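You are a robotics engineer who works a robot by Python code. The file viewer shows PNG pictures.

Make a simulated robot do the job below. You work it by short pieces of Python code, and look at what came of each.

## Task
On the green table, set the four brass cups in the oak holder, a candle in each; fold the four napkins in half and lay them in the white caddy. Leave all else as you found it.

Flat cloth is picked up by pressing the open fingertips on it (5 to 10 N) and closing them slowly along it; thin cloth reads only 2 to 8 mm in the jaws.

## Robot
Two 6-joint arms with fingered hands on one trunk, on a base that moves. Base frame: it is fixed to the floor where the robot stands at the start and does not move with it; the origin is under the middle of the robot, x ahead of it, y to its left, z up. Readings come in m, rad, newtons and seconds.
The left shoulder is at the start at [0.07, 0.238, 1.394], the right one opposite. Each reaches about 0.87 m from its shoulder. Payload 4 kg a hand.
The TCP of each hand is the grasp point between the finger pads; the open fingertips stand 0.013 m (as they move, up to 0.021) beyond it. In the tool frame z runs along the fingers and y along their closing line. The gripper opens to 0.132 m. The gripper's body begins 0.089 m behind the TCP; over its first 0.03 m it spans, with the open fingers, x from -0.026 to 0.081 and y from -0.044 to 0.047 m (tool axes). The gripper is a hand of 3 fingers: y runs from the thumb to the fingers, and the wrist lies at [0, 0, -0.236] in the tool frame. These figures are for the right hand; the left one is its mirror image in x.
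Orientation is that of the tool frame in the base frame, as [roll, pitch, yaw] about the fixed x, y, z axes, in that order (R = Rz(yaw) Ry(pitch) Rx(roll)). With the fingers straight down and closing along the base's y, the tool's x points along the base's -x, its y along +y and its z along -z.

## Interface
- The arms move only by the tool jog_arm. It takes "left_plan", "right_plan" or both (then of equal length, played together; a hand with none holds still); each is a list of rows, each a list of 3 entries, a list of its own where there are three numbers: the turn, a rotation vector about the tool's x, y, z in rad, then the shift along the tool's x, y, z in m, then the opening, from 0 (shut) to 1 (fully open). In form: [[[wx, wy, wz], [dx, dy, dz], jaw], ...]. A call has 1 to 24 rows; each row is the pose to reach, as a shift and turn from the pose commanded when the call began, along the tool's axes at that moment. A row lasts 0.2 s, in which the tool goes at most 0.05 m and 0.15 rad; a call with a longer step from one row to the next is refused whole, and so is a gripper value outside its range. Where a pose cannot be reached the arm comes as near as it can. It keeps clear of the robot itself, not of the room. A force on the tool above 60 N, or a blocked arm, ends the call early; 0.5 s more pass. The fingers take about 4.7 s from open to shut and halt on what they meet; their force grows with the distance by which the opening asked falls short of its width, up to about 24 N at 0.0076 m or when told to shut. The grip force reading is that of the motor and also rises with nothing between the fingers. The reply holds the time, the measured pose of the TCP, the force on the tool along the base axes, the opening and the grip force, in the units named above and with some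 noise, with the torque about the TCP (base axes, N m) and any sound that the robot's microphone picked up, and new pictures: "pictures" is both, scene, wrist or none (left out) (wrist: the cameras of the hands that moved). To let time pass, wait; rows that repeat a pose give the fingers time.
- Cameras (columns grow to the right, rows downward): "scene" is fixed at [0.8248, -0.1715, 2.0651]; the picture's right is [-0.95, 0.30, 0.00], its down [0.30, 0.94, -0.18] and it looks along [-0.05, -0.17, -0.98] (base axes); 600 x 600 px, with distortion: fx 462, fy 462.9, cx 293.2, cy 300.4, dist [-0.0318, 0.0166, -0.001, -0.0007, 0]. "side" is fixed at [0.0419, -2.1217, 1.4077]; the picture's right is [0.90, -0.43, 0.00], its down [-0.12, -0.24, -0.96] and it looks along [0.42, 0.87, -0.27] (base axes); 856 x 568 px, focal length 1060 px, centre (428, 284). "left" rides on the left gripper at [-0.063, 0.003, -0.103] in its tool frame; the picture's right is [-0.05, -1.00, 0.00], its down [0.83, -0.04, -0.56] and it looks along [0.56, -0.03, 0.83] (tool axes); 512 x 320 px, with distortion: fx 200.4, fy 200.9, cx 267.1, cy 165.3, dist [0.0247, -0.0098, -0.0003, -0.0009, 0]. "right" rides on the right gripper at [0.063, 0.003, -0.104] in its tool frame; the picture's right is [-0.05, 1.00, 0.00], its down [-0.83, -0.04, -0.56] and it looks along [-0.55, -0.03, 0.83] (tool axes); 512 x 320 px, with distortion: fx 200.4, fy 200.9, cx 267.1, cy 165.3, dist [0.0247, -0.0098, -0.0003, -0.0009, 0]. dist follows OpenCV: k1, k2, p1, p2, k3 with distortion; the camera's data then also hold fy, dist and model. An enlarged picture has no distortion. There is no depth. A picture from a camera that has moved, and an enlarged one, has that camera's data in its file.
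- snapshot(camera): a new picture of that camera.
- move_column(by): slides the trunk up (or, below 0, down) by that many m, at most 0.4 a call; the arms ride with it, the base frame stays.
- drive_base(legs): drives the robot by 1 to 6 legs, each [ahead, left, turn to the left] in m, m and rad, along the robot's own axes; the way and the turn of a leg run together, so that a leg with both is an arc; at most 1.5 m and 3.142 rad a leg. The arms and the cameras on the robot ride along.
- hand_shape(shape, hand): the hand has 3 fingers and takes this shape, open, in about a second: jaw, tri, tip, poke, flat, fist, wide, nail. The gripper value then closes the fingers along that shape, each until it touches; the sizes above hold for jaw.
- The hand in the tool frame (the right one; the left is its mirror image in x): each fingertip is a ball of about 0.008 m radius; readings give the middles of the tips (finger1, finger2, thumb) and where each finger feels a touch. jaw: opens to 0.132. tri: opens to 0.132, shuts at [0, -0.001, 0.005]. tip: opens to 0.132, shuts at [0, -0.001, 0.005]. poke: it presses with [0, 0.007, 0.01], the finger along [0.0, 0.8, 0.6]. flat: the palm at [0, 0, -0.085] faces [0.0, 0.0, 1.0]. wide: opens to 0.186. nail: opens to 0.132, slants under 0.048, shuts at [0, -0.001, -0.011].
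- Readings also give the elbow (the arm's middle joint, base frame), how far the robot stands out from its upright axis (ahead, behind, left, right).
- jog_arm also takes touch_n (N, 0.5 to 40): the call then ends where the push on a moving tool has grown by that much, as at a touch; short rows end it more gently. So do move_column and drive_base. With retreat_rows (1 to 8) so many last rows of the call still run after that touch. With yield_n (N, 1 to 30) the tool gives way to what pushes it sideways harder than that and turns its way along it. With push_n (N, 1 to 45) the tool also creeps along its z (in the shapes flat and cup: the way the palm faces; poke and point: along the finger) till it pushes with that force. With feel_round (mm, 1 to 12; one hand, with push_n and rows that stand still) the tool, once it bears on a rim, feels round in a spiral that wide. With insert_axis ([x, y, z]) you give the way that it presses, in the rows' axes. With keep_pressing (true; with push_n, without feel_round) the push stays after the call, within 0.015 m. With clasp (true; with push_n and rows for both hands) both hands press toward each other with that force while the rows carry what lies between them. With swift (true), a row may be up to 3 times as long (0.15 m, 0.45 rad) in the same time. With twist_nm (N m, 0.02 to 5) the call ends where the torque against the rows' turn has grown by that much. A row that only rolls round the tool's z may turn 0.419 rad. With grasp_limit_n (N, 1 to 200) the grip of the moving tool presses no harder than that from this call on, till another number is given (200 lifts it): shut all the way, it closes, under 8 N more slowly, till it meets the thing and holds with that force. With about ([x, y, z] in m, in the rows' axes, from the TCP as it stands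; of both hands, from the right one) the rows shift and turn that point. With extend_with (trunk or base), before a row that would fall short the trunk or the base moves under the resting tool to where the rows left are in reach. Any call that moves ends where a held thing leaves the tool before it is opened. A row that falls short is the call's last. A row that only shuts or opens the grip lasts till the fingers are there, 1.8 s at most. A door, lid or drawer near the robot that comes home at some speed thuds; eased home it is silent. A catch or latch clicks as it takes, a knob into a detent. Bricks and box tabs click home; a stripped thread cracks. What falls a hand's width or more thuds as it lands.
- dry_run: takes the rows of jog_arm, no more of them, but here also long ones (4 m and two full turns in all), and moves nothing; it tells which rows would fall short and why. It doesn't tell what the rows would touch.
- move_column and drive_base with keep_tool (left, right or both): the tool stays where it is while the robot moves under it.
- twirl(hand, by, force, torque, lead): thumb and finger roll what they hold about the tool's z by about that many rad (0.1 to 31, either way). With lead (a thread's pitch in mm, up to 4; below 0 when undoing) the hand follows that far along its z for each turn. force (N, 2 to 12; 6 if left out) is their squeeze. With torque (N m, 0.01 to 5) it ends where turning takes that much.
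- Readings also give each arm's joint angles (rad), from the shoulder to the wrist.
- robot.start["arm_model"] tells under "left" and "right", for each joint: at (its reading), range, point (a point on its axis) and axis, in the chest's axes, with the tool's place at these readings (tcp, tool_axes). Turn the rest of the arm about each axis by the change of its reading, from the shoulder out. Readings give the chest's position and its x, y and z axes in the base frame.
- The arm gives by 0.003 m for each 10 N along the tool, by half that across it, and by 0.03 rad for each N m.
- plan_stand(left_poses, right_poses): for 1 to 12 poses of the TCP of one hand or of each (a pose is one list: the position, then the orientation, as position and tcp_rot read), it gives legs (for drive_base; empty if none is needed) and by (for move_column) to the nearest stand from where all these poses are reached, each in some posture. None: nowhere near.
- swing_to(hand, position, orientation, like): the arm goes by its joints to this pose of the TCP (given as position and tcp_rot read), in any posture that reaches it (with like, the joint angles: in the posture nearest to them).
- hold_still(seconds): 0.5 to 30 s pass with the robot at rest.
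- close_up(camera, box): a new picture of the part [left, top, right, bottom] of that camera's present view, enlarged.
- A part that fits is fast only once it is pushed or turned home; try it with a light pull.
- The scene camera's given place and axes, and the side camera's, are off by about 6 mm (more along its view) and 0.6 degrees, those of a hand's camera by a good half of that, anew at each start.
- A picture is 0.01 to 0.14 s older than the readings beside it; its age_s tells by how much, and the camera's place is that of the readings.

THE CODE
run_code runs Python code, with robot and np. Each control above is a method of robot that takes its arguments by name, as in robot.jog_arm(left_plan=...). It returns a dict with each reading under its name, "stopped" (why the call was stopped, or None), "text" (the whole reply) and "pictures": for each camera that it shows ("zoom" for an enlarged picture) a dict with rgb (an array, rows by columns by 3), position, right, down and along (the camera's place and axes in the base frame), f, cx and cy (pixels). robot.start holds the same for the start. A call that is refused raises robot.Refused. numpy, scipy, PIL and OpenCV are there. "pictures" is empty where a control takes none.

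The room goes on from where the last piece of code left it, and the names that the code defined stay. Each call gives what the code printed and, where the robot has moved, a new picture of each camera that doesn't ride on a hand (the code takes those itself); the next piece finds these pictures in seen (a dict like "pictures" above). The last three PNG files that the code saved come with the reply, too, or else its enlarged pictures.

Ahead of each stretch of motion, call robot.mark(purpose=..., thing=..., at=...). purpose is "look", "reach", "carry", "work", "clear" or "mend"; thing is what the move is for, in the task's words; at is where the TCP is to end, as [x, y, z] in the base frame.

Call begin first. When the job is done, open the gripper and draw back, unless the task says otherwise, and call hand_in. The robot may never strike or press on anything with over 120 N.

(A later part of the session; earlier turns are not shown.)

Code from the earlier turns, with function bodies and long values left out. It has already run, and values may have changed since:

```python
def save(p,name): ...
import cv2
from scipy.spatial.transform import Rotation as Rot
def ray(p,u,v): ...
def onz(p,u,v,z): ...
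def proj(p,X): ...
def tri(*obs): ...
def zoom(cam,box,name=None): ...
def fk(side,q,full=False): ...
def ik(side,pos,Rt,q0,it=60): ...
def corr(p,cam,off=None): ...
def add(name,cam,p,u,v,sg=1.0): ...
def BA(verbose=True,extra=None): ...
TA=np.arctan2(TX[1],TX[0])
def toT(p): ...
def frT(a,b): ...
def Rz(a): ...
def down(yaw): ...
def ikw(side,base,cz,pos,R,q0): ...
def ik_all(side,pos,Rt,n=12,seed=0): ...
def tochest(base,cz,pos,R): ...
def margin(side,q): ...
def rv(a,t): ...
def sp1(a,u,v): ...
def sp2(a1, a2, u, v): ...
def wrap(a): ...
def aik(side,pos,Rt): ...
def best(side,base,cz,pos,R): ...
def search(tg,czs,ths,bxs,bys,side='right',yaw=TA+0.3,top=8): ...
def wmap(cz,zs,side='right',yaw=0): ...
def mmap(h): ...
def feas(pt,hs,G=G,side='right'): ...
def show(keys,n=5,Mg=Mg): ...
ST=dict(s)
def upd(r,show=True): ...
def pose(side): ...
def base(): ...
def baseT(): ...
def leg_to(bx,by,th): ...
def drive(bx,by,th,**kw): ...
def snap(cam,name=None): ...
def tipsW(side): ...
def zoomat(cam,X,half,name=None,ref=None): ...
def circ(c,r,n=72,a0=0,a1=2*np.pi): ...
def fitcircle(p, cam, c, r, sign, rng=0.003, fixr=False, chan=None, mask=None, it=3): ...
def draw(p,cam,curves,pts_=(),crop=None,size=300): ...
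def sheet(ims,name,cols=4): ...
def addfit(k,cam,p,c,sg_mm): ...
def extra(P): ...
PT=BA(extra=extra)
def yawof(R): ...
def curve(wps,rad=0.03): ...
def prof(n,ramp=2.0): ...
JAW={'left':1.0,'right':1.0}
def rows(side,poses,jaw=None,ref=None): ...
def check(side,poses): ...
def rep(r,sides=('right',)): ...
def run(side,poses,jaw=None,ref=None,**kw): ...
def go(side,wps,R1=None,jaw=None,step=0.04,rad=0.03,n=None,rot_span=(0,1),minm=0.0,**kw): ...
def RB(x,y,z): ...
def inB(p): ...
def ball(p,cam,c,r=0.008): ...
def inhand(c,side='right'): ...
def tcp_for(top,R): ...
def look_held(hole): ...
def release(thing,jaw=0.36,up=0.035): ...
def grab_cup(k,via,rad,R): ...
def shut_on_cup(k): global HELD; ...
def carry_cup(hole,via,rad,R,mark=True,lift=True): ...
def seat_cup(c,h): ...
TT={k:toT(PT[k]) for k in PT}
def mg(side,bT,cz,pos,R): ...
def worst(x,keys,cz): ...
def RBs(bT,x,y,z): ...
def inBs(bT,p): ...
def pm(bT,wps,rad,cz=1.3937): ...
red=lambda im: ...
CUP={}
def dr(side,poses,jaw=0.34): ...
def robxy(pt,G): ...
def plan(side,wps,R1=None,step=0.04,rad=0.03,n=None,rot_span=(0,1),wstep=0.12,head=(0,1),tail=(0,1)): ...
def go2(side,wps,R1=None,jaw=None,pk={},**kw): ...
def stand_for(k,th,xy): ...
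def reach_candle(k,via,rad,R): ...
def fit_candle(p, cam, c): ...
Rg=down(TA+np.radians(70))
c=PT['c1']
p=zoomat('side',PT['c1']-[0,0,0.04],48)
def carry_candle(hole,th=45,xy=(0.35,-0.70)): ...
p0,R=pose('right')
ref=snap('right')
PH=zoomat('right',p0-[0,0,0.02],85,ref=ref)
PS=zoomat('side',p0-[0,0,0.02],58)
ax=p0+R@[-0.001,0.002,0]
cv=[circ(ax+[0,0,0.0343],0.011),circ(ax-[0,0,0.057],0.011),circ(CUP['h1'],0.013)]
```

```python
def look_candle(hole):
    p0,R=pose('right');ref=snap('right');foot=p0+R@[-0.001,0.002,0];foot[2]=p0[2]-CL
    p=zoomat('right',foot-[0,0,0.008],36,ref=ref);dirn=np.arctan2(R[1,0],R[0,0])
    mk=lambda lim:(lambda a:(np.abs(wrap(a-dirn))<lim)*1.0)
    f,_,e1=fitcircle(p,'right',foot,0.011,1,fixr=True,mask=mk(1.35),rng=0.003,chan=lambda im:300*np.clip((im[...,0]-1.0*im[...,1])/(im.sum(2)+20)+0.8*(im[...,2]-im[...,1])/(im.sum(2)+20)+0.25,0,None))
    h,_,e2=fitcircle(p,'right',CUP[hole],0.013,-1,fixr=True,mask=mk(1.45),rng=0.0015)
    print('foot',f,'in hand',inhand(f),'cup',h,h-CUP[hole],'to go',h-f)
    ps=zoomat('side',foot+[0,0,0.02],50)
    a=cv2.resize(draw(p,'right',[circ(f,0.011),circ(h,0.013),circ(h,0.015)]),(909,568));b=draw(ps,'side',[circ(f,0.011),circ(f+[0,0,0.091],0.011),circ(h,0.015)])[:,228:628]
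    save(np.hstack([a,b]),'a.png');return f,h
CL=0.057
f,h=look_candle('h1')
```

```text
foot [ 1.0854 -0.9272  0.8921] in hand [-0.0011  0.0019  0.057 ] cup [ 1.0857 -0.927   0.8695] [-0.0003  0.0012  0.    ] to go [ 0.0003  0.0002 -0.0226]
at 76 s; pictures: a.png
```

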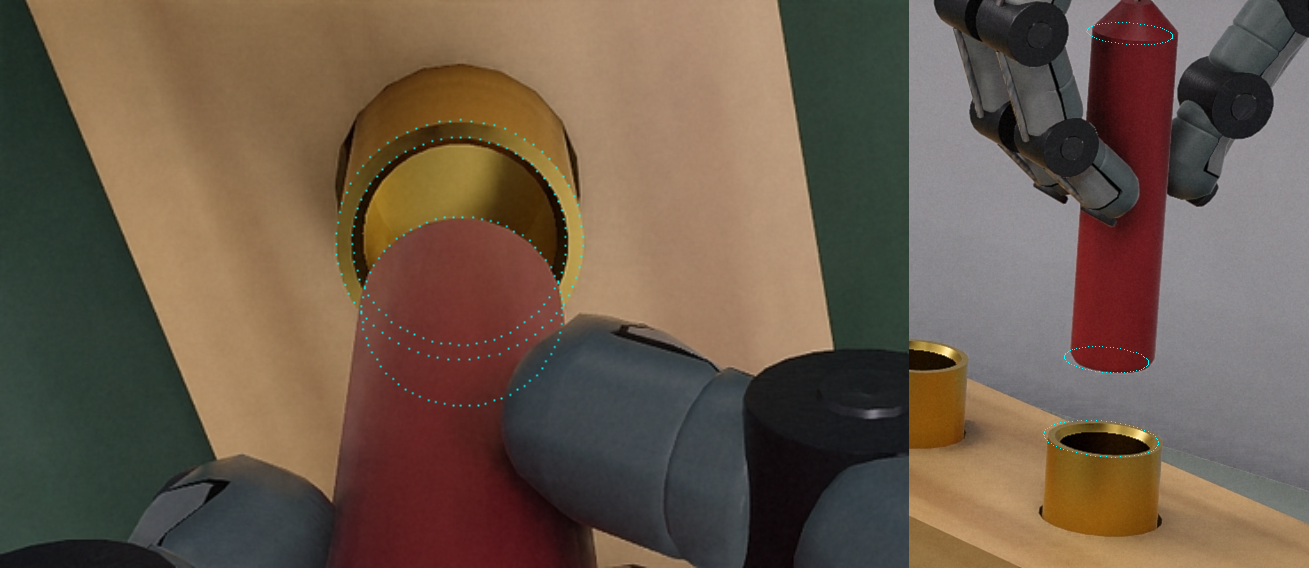

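```python
def seat_candle(f,h,depth=0.027):
    p0,Rc=pose('right');d=h-f;dz=d[2];d[2]=0;tgt=p0+d+[0,0,dz-depth]
    r=go('right',[p0+d+[0,0,-0.012],tgt],Rc,step=0.005,rad=0.006,touch_n=4);print('foot below the rim by',0.8695-(pose('right')[0][2]-CL))
    return r
r=seat_candle(f,h)
zoomat('side',CUP['h1']+[0,0,0.03],50,'b.png')
```

```text
right rows 12 least margin 0.38 joint 3 at row 11
right t 78.5 stop stopped in row 9 (right hand): the force on the tool changed by as much as was asked; the commanded pose now lies on the row's line, as far along as the tool got pos [1.0877, -0.9287, 0.9206] rot [3.135, 0.005, -1.761] F [0.3, -0.2, -1.7] w 0.0118 gf 10.5
    {'right_touch': [[0.008, 0.0112, 0.0051], [-0.0082, 0.0122, 0.0062], [-0.0004, -0.0064, 0.003]], "right joints allow a turn about the tool's z of": [5.411, -0.524], 'stopped in row 9 (right hand)': "the force on the tool changed by as much as was asked; the commanded pose now lies on the row's line, as far along as the tool got"}
foot below the rim by 0.005900000000000127
at 79 s; pictures: scene, side, b.png
```

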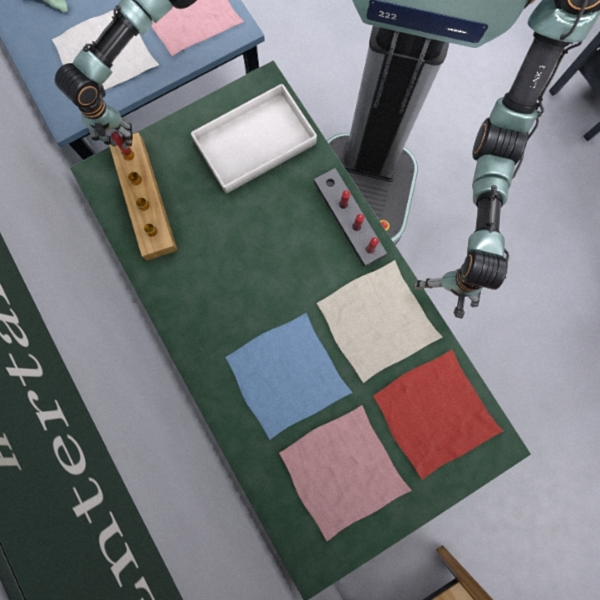

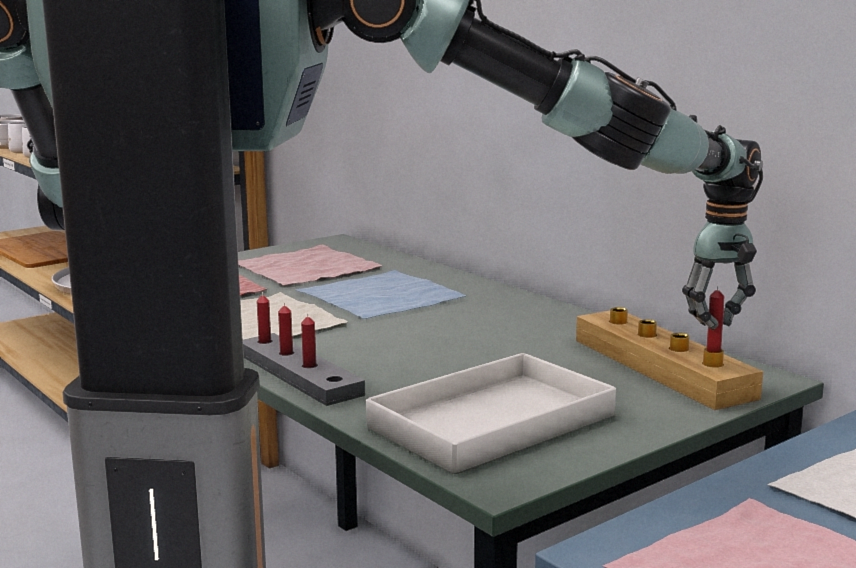

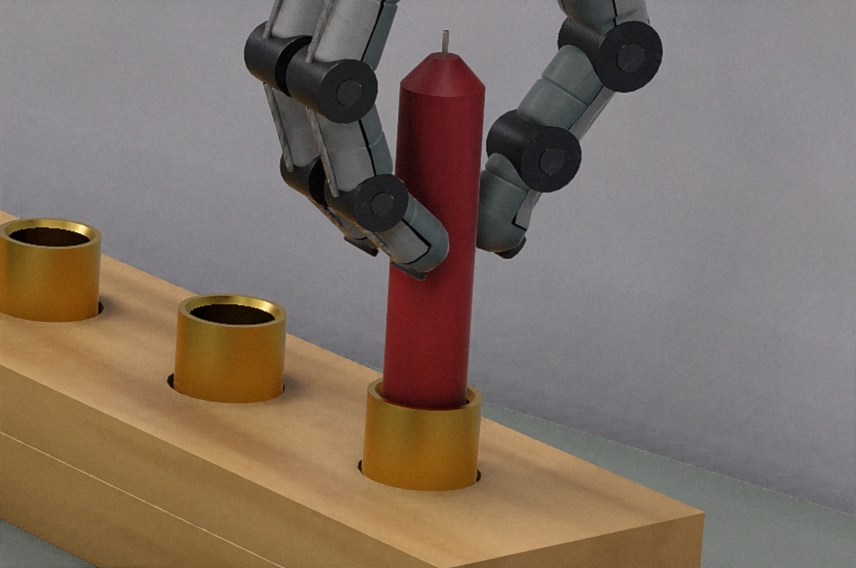

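```python
robot.mark(purpose='work',thing='candle',at=[*map(float,CUP['h1'][:2]),0.904])
p0,R=pose('right')
ps=[(p0+[0,0,-0.002*i],R) for i in range(1,14)]
r=run('right',ps,0.0,grasp_limit_n=24,touch_n=25);print('foot below the rim by',0.8695-(pose('right')[0][2]-CL))
def candle_top(hole,name='b.png'):
    ps=zoomat('side',CUP[hole]+[0,0,0.04],50)
    save(draw(ps,'side',[circ(CUP[hole],0.015)]+[circ(CUP[hole]+[0,0,0.0913-d],0.011) for d in (0.02,0.025)]),name);return ps
candle_top('h1');print(r['text'])
```

```text
right t 81.5 stop None pos [1.0882, -0.9284, 0.9008] rot [3.138, 0.005, -1.759] F [0.4, -0.7, 8.2] w 0.0125 gf 24.3
    {'right_touch': [[0.0073, 0.0116, 0.0044], [-0.0081, 0.0115, 0.0053], [-0.0013, -0.0068, 0.0044]], "right joints allow a turn about the tool's z of": [5.411, -0.349]}
foot below the rim by 0.025700000000000056
time_s: 81.5
left_position: [0.393, -0.2708, 0.9214]
left_tcp_rot: [3.14, -0.002, -2.128]
left_wrist_force: [0.0, 0.1, 0.0]
left_moment: [-0.02, -0.01, 0.02]
left_gripper_width: 0.1319
left_gripper_force: 0.2
left_shape: jaw
left_fingertips: [[-0.0121, 0.0736, 0.0044], [0.0114, 0.0736, 0.0052], [0.0004, -0.0748, 0.0046]]
left_joint angles: [0.422, 0.002, 0.0, 1.384, 0.002, -1.806, 1.571]
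left_elbow: [0.226, -0.538, 1.114]
right_position: [1.0882, -0.9284, 0.9008]
right_tcp_rot: [3.138, 0.005, -1.759]
right_wrist_force: [0.4, -0.7, 8.2]
right_moment: [0.02, 0.07, 0.01]
right_gripper_width: 0.0125
right_gripper_force: 24.3
right_shape: jaw
right_fingertips: [[0.0124, 0.015, 0.0048], [-0.0127, 0.0166, 0.0041], [-0.0003, -0.0127, 0.0035]]
right_touch: [[0.0073, 0.0116, 0.0044], [-0.0081, 0.0115, 0.0053], [-0.0013, -0.0068, 0.0044]]
right_joint angles: [0.082, 1.03, 0.0, 0.901, 1.089, -1.312, -2.524]
right_elbow: [0.802, -1.033, 1.232]
right joints allow a turn about the tool's z of: [5.411, -0.349]
trunk travel left (down, up): [-0.84, 0.1]
robot x, y, heading: [0.3101, -0.8597, 1.012]
stands out: [0.63, 0.27, 0.32, 0.76]
chest position: [0.3091, -0.857, 1.3938]
chest axes: [[0.5289, 0.8487, -0.0015], [-0.8487, 0.5289, 0.0002], [0.001, 0.0012, 1.0]]
at 82 s; pictures: scene, side, b.png
```

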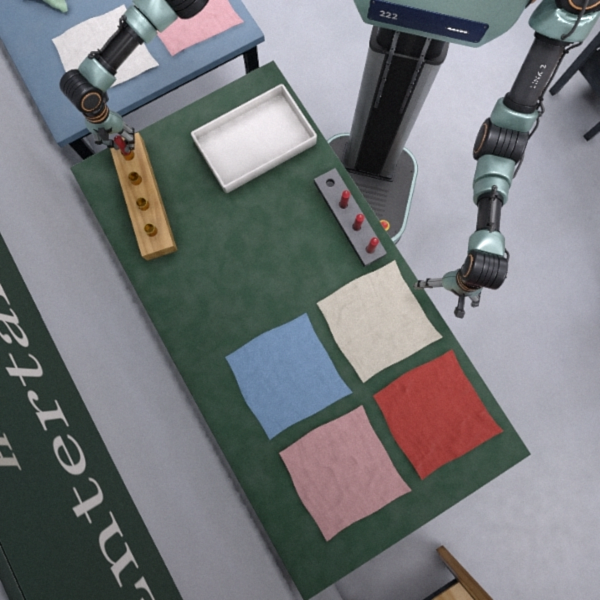

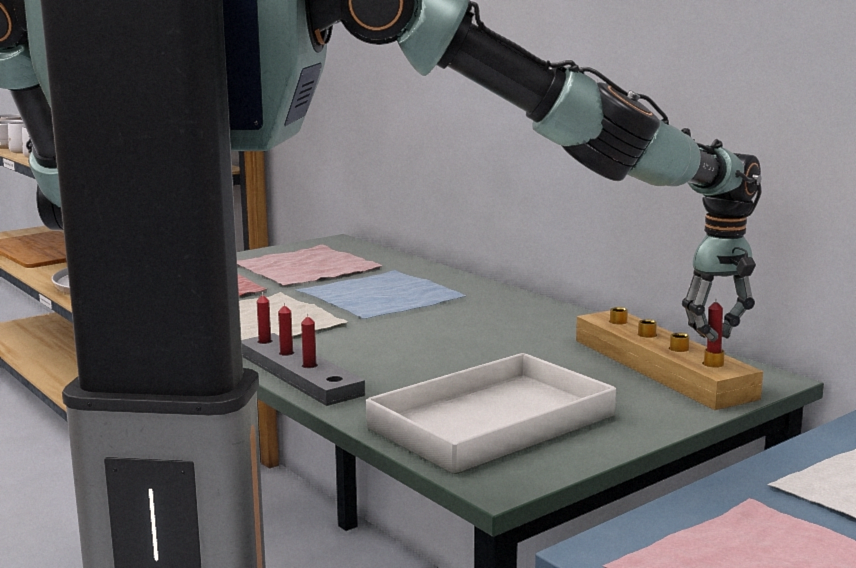

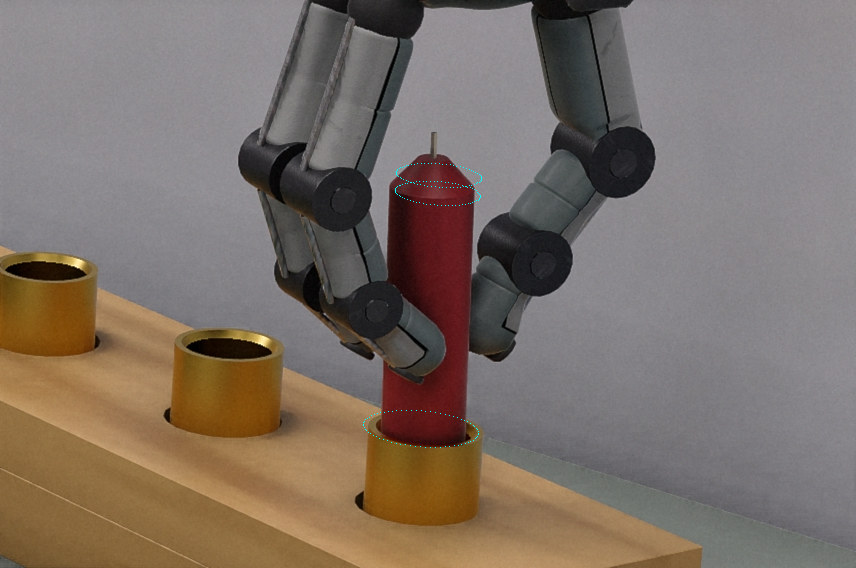

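```python
def wick(ps):
    # row of the wick's top in an enlarged side picture -> height
    return None
P1=zoomat('side',CUP['h1']+[0,0,0.04],50)
p0,R=pose('right')
r=run('right',[(p0+[0,0,-0.0015*i],R) for i in range(1,5)],0.0,touch_n=14);print('foot below the rim by',0.8695-(pose('right')[0][2]-CL))
P2=candle_top('h1')
save(np.hstack([P1['rgb'][100:540,330:530],P2['rgb'][100:540,330:530]]),'a.png')
```

```text
right t 82.6 stop None pos [1.0887, -0.9283, 0.8985] rot [3.14, 0.007, -1.759] F [0.2, -1.7, 14.9] w 0.0129 gf 23.4
    {'right_touch': [[0.0074, 0.0101, 0.0042], [-0.0075, 0.0121, 0.0047], [0.0001, -0.0075, 0.0046]], "right joints allow a turn about the tool's z of": [5.411, -0.349]}
foot below the rim by 0.028000000000000136
at 83 s; pictures: scene, side, b.png, a.png
```

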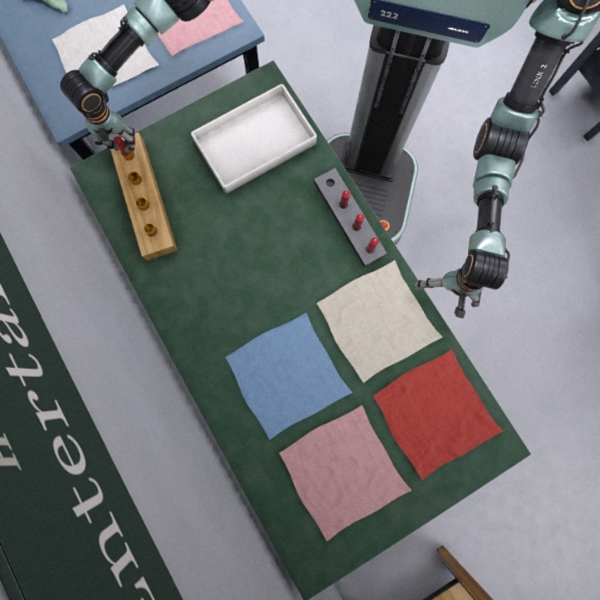

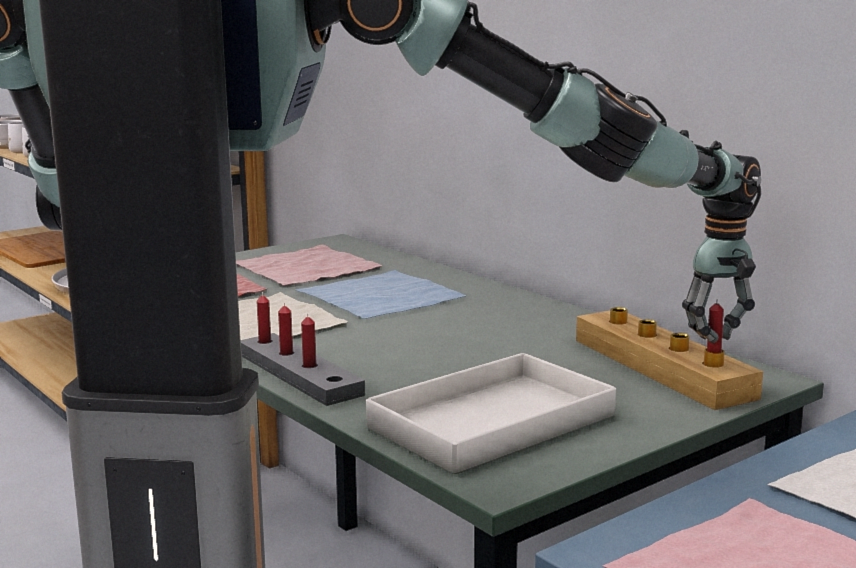

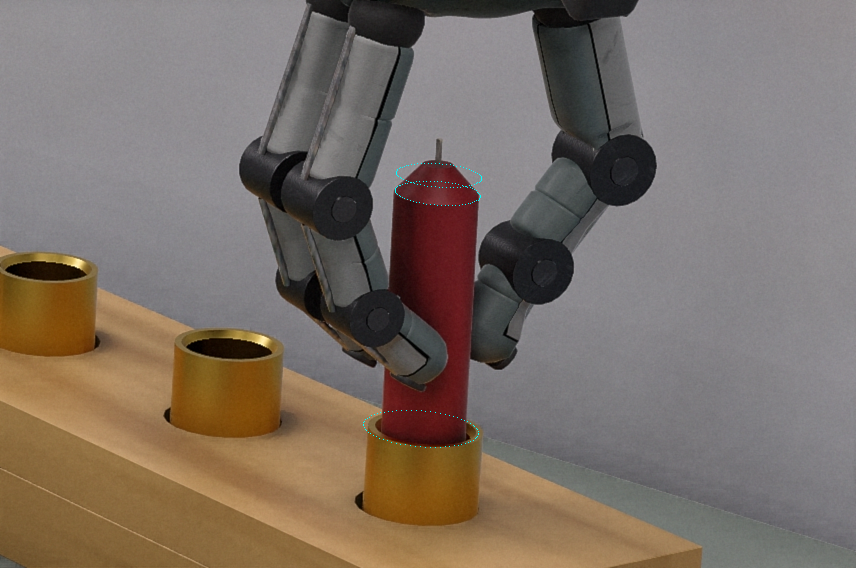

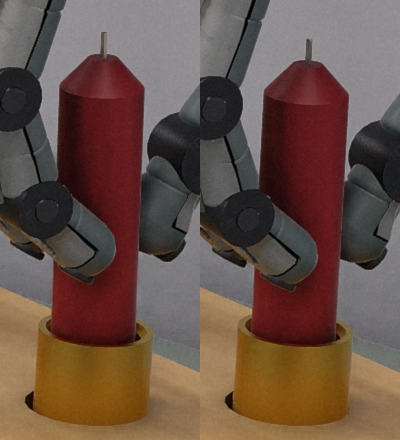

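```python
p0,R=pose('right')
r=run('right',[(p0+[0,0,-0.0015*i],R) for i in range(1,4)],0.0,touch_n=10);print('foot below the rim by',0.8695-(pose('right')[0][2]-CL))
P3=candle_top('h1')
save(np.hstack([P['rgb'][100:540,330:530] for P in (P1,P2,P3)]),'a.png')
```

```text
right t 83.5 stop None pos [1.0888, -0.9284, 0.8979] rot [-3.14, 0.007, -1.759] F [0.8, -2.5, 21.5] w 0.0129 gf 23.4
    {'right_touch': [[0.0081, 0.0101, 0.0049], [-0.0081, 0.0116, 0.0057], [-0.0001, -0.0073, 0.0039]], "right joints allow a turn about the tool's z of": [5.411, -0.349]}
foot below the rim by 0.02860000000000007
at 83 s; pictures: scene, side, b.png, a.png
```

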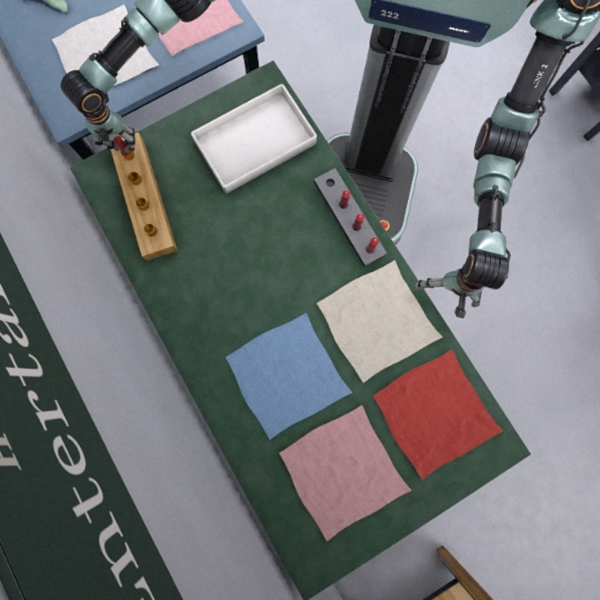

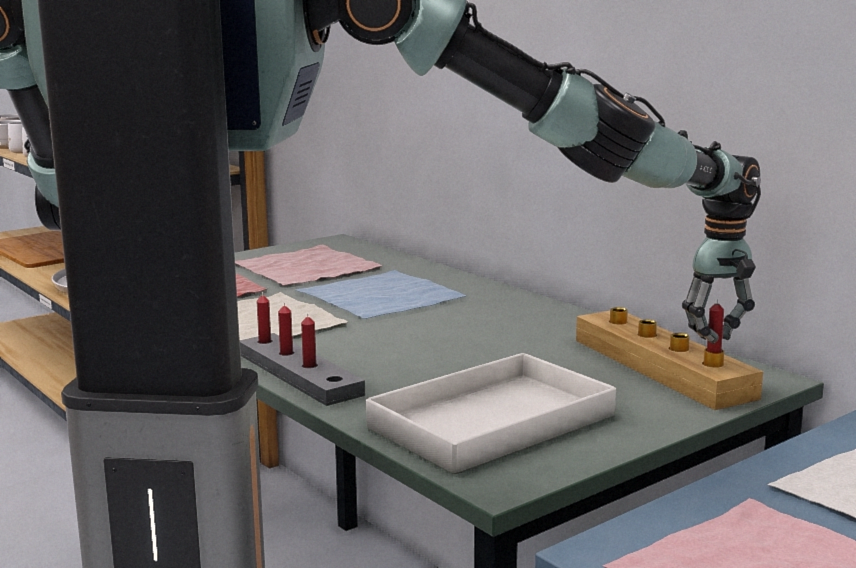

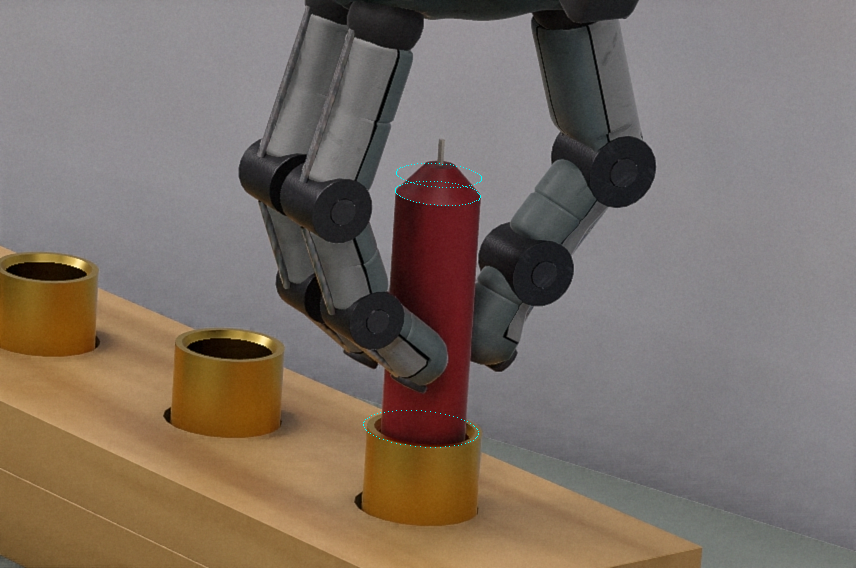

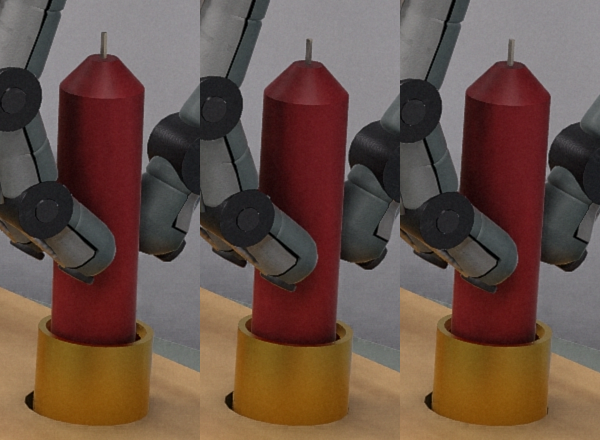

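```python
def release_candle(unload):
    p0,R=pose('right');robot.mark(purpose='clear',thing='candle',at=[float(p0[0]),float(p0[1]),0.982])
    z0=unload;zs=[z0*0.5,z0,z0]+list(z0+prof(5)*0.082)
    return run('right',[(p0+[0,0,z],R) for z in zs],[0,0,0.33]+[0.33]*5)
def fetch_candle(k,th=45):
    robot.mark(purpose='reach',thing='candle',at=[*map(float,PT[k][:2]),0.865])
    drive(*stand_for(k,th,[0.28,-0.275]))
    R=down(TA+np.radians(68))
    reach_candle(k,[RB(0.40,-0.62,0.965),RB(0.39,-0.44,0.945)],[0.05,0.08],R)
    ref=snap('right');p=zoomat('right',PT[k]-[0,0,0.04],90,ref=ref);c=PT[k]
    save(cv2.resize(draw(p,'right',[circ(c-[0,0,d],0.011) for d in (0.01,0.082)],[c]),None,fx=2,fy=2),'c.png')
    print(inhand(c))
release_candle(0.014)
candle_top('h1')
fetch_candle('c2')
```

```text
right t 86.4 stop None pos [1.0886, -0.9281, 0.9813] rot [3.136, 0.004, -1.761] F [0.2, -0.1, 0.1] w 0.0429 gf 0.2
    {"right joints allow a turn about the tool's z of": [5.236, -0.524]}
drive None [-0.3272  0.5166 45.0086] t 88.7
right rows 17 least margin 0.15 joint 5 at row 12
right t 93.3 stop None pos [0.5477, -0.6086, 0.8644] rot [-3.138, 0.002, -1.726] F [0.0, -0.1, 0.2] w 0.0445 gf 0.1
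    {"right joints allow a turn about the tool's z of": [4.712, -1.047]}
[-0.0009  0.0024 -0.0442]
at 93 s; pictures: scene, side, b.png, c.png
```

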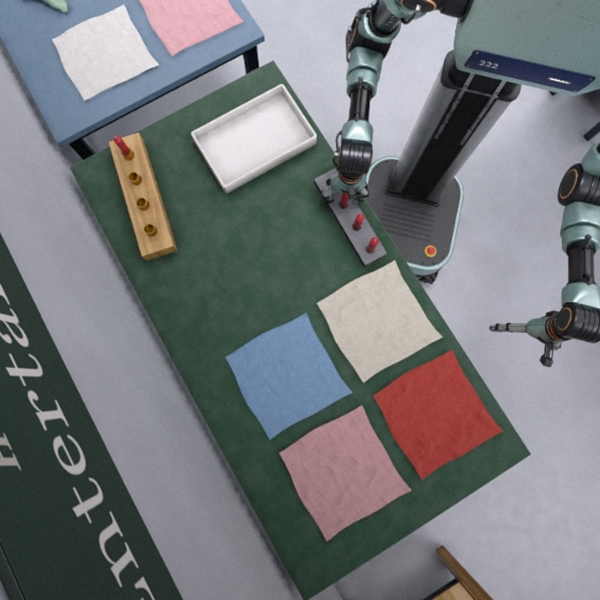

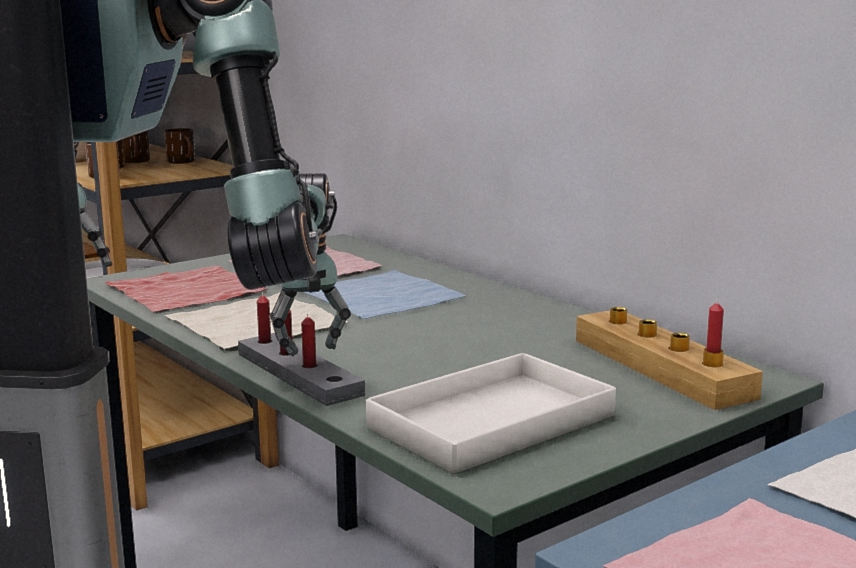

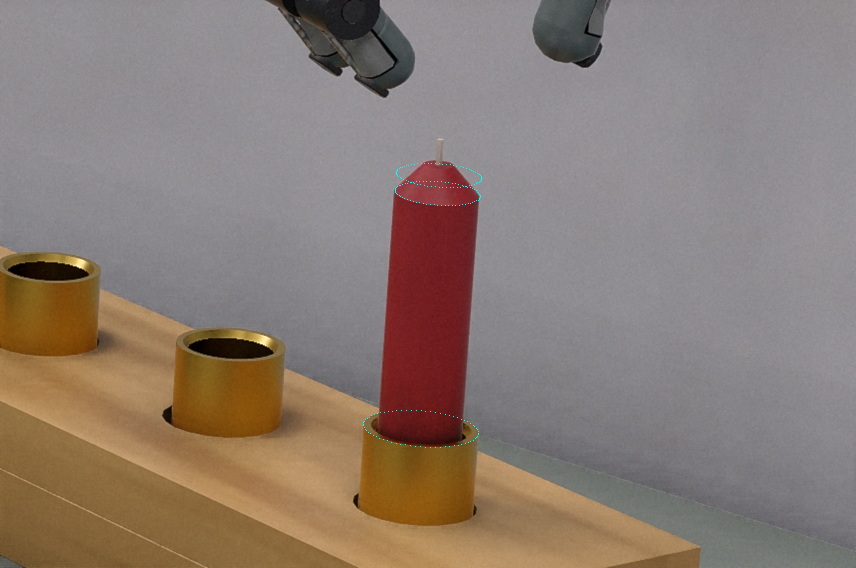

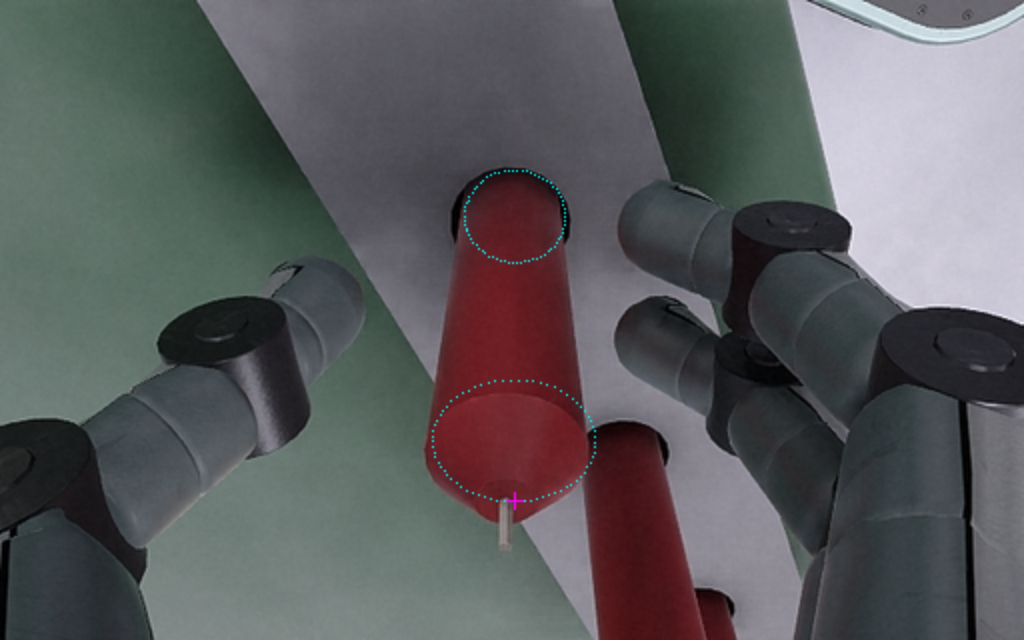

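```python
run('right',[pose('right')],0.0,grasp_limit_n=22)
CL=pose('right')[0][2]-0.8073
carry_candle('h2')
f,h=look_candle('h2')
```

```text
right t 95.6 stop None pos [0.5481, -0.608, 0.8645] rot [-3.138, 0.002, -1.726] F [0.0, -0.1, 0.3] w 0.0144 gf 15.0
    {'left_mean force': [-0.06, 0.11, 0.02], 'right_mean force': [0.08, -0.03, 0.29], 'right_touch': [[0.0081, 0.0089, 0.0046], [-0.0068, 0.0092, 0.0044], [0.0004, -0.0099, 0.0041]], "right joints allow a turn about the tool's z of": [4.712, -1.047]}
right rows 15 least margin 0.22 joint 5 at row 2
right t 99.1 stop None pos [0.9402, -0.7716, 0.9499] rot [3.135, 0.002, -1.761] F [0.3, 0.2, -0.2] w 0.0144 gf 15.5
    {'right_touch': [[0.0077, 0.0087, 0.0053], [-0.007, 0.0094, 0.0051], [0.0001, -0.01, 0.0046]], "right joints allow a turn about the tool's z of": [5.411, -0.524]}
drive None [-0.2002  0.4051 44.7794] t 101.2
off cup [0.0003 0.0001 0.0805]
foot [ 1.0853 -0.8466  0.8928] in hand [-0.0019 -0.0002  0.0572] cup [ 1.0849 -0.847   0.8695] [0.     0.0017 0.    ] to go [-0.0005 -0.0004 -0.0233]
at 101 s; pictures: scene, side, a.png
```

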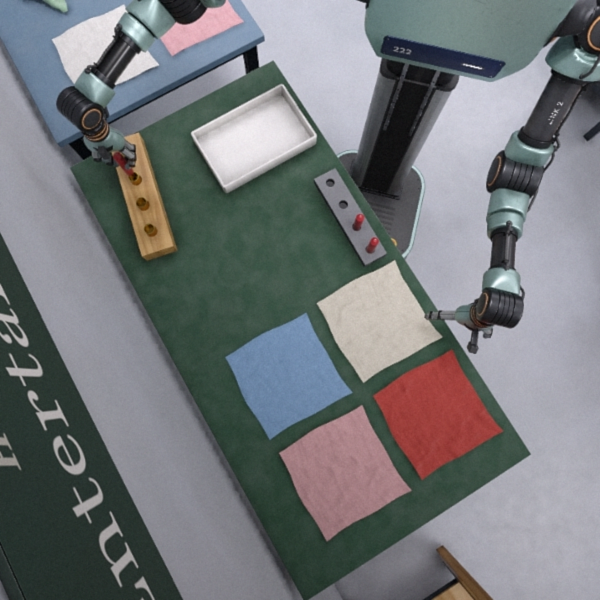

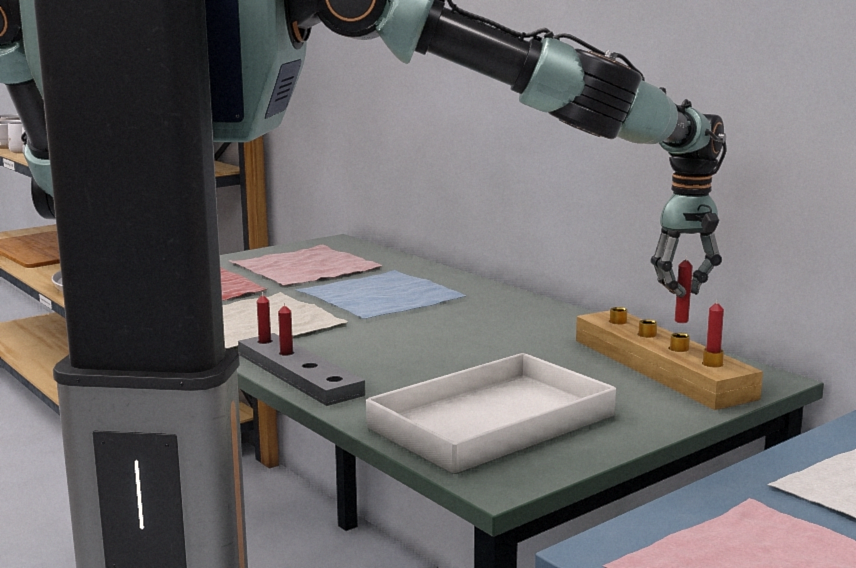

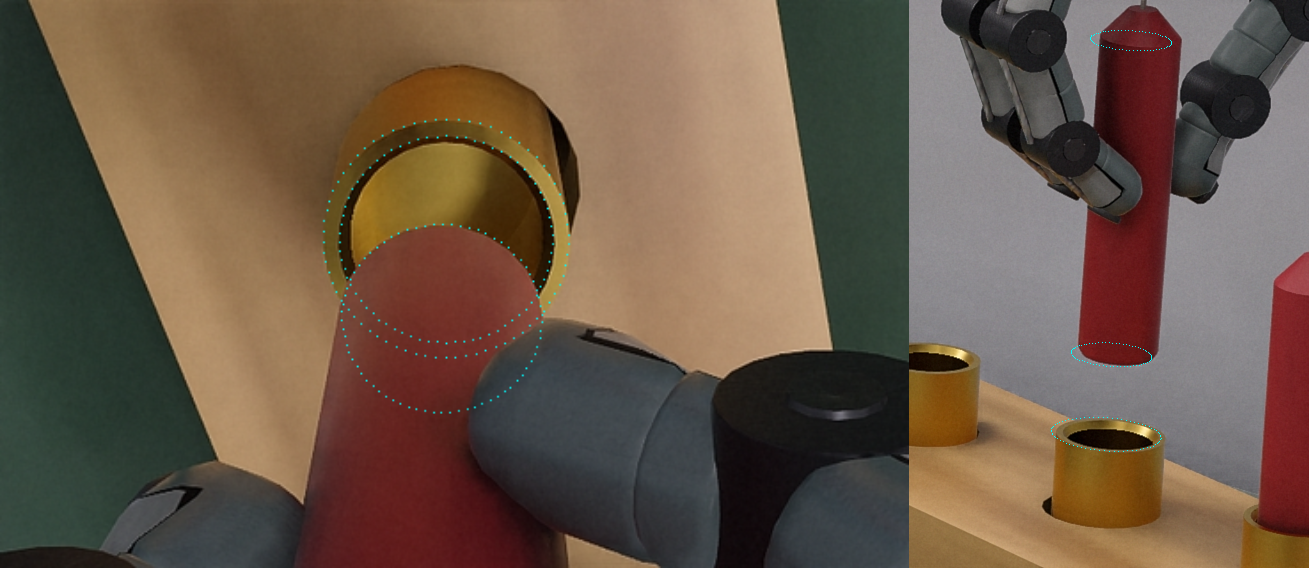

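```python
f,h=look_candle('h2');print(pose('right'))
r=robot.snapshot(camera='right');print({k:v for k,v in r.items() if k!='pictures'})
```

```text
foot [ 1.0853 -0.8465  0.8928] in hand [-0.0019 -0.0002  0.0572] cup [ 1.0849 -0.847   0.8695] [0.     0.0017 0.    ] to go [-0.0005 -0.0004 -0.0233]
(array([ 1.0851, -0.8486,  0.95  ]), array([[-0.1891, -0.9819, -0.0061],
       [-0.982 ,  0.189 ,  0.0032],
       [-0.002 ,  0.0066, -1.    ]]))
{'stopped': None, 'text': 'taken', 'taken': ''}
at 101 s; pictures: a.png
```

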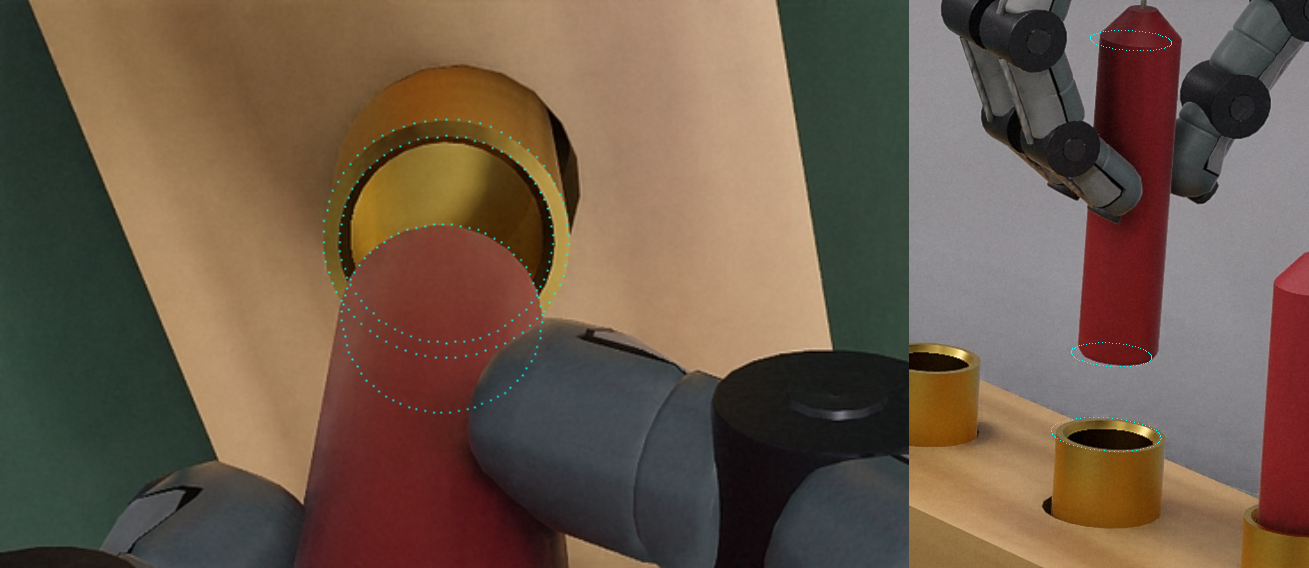

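```python
def press_candle(f,h,hole):
    robot.mark(purpose='work',thing='candle',at=[*map(float,CUP[hole][:2]),0.902])
    p0,Rc=pose('right');d=h-f-0.0005*np.array([0.9,-0.43,0]);dz=d[2];d[2]=0
    zs=np.r_[-0.004,-0.009,-0.014,np.linspace(dz+0.005,dz-0.0395,14)]
    ps=[(p0+d*min(1,(i+1)/2)+[0,0,z],Rc) for i,z in enumerate(zs)];check('right',ps)
    r=run('right',ps,0.0,touch_n=22,grasp_limit_n=24);print('foot below the rim by',0.8695-(pose('right')[0][2]-CL),'commanded lower by',pose('right')[0][2]-ps[-1][0][2])
    candle_top(hole);return r
r=press_candle(f,h,'h2')
```

```text
right rows 17 least margin 0.36 joint 3 at row 16
right t 104.8 stop None pos [1.0842, -0.8478, 0.8978] rot [-3.138, 0.003, -1.759] F [2.0, -0.9, 18.2] w 0.0163 gf 23.5
    {'right_touch': [[0.0083, 0.0077, 0.0049], [-0.0084, 0.0074, 0.0038], [-0.0005, -0.0105, 0.0026]], "right joints allow a turn about the tool's z of": [5.411, -0.349]}
foot below the rim by 0.028900000000000037 commanded lower by 0.0105608225351701
at 105 s; pictures: scene, side, b.png
```

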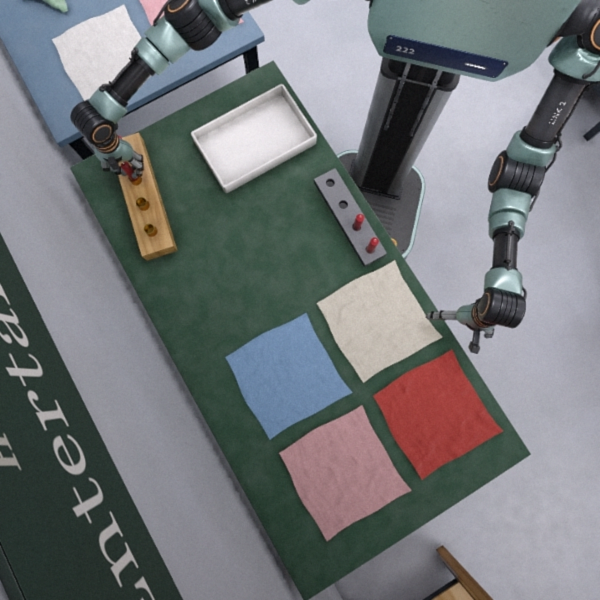

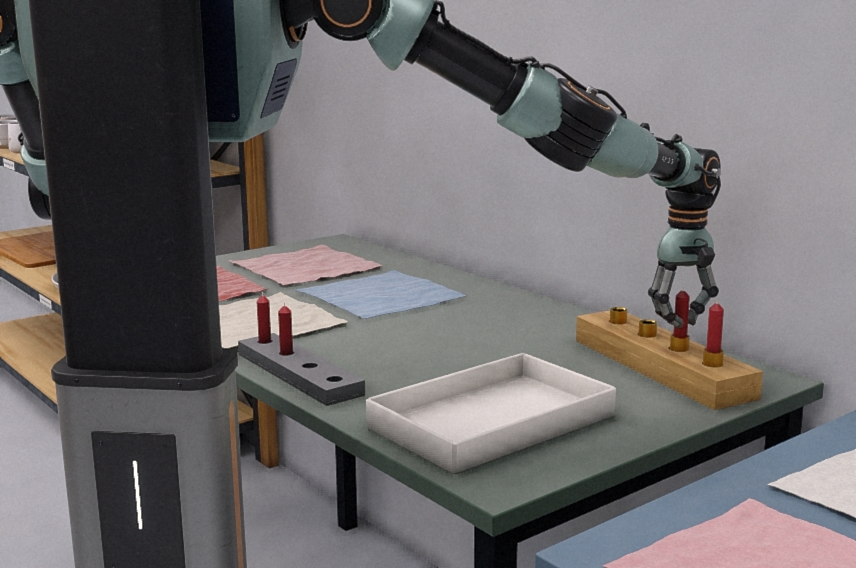

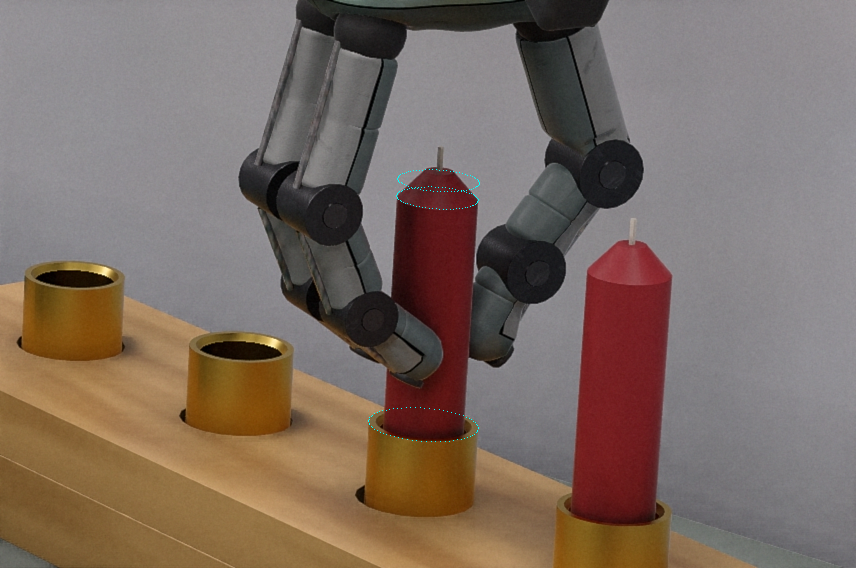

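```python
release_candle(0.012)
fetch_candle('c3')
if np.linalg.norm(inhand(PT['c3'])[:2])<0.005:
    run('right',[pose('right')],0.0,grasp_limit_n=22)
    CL=pose('right')[0][2]-0.8073
    carry_candle('h3')
    f,h=look_candle('h3')
```

```text
right t 108.3 stop None pos [1.0834, -0.8488, 0.9816] rot [3.136, 0.002, -1.763] F [0.4, -0.1, 0.2] w 0.0422 gf 0.0
    {"right joints allow a turn about the tool's z of": [5.236, -0.524]}
drive None [-0.3281  0.5925 45.1805] t 110.7
right rows 17 least margin 0.17 joint 5 at row 12
right t 115.0 stop None pos [0.5334, -0.5347, 0.8647] rot [-3.138, -0.002, -1.723] F [0.5, -0.1, 0.2] w 0.0437 gf 0.0
    {"right joints allow a turn about the tool's z of": [4.712, -1.047]}
[-0.0004  0.0024 -0.0439]
right t 117.1 stop None pos [0.5333, -0.5348, 0.8646] rot [-3.138, -0.002, -1.724] F [0.5, -0.2, 0.1] w 0.0122 gf 17.3
    {'left_mean force': [-0.03, -0.04, 0.11], 'right_mean force': [0.37, -0.2, 0.28], 'right_touch': [[0.0081, 0.0115, 0.0048], [-0.0085, 0.013, 0.0048], [-0.0012, -0.0065, 0.0033]], "right joints allow a turn about the tool's z of": [4.712, -1.047]}
right rows 15 least margin 0.22 joint 5 at row 2
right t 120.6 stop None pos [0.9225, -0.6951, 0.9499] rot [3.138, 0.0, -1.758] F [0.2, 0.0, -0.3] w 0.0114 gf 21.9
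    {'right_touch': [[0.0079, 0.0098, 0.0048], [-0.0082, 0.0135, 0.005], [-0.0001, -0.0071, 0.0034]], "right joints allow a turn about the tool's z of": [5.411, -0.524]}
drive None [-0.1858  0.4854 45.2377] t 122.8
off cup [ 0.0016 -0.0018  0.0799]
foot [ 1.0825 -0.7678  0.8921] in hand [-0.0017  0.0011  0.0573] cup [ 1.0823 -0.767   0.8695] [0.0004 0.0009 0.    ] to go [-0.0002  0.0007 -0.0226]
at 123 s; pictures: scene, side, c.png, a.png
```

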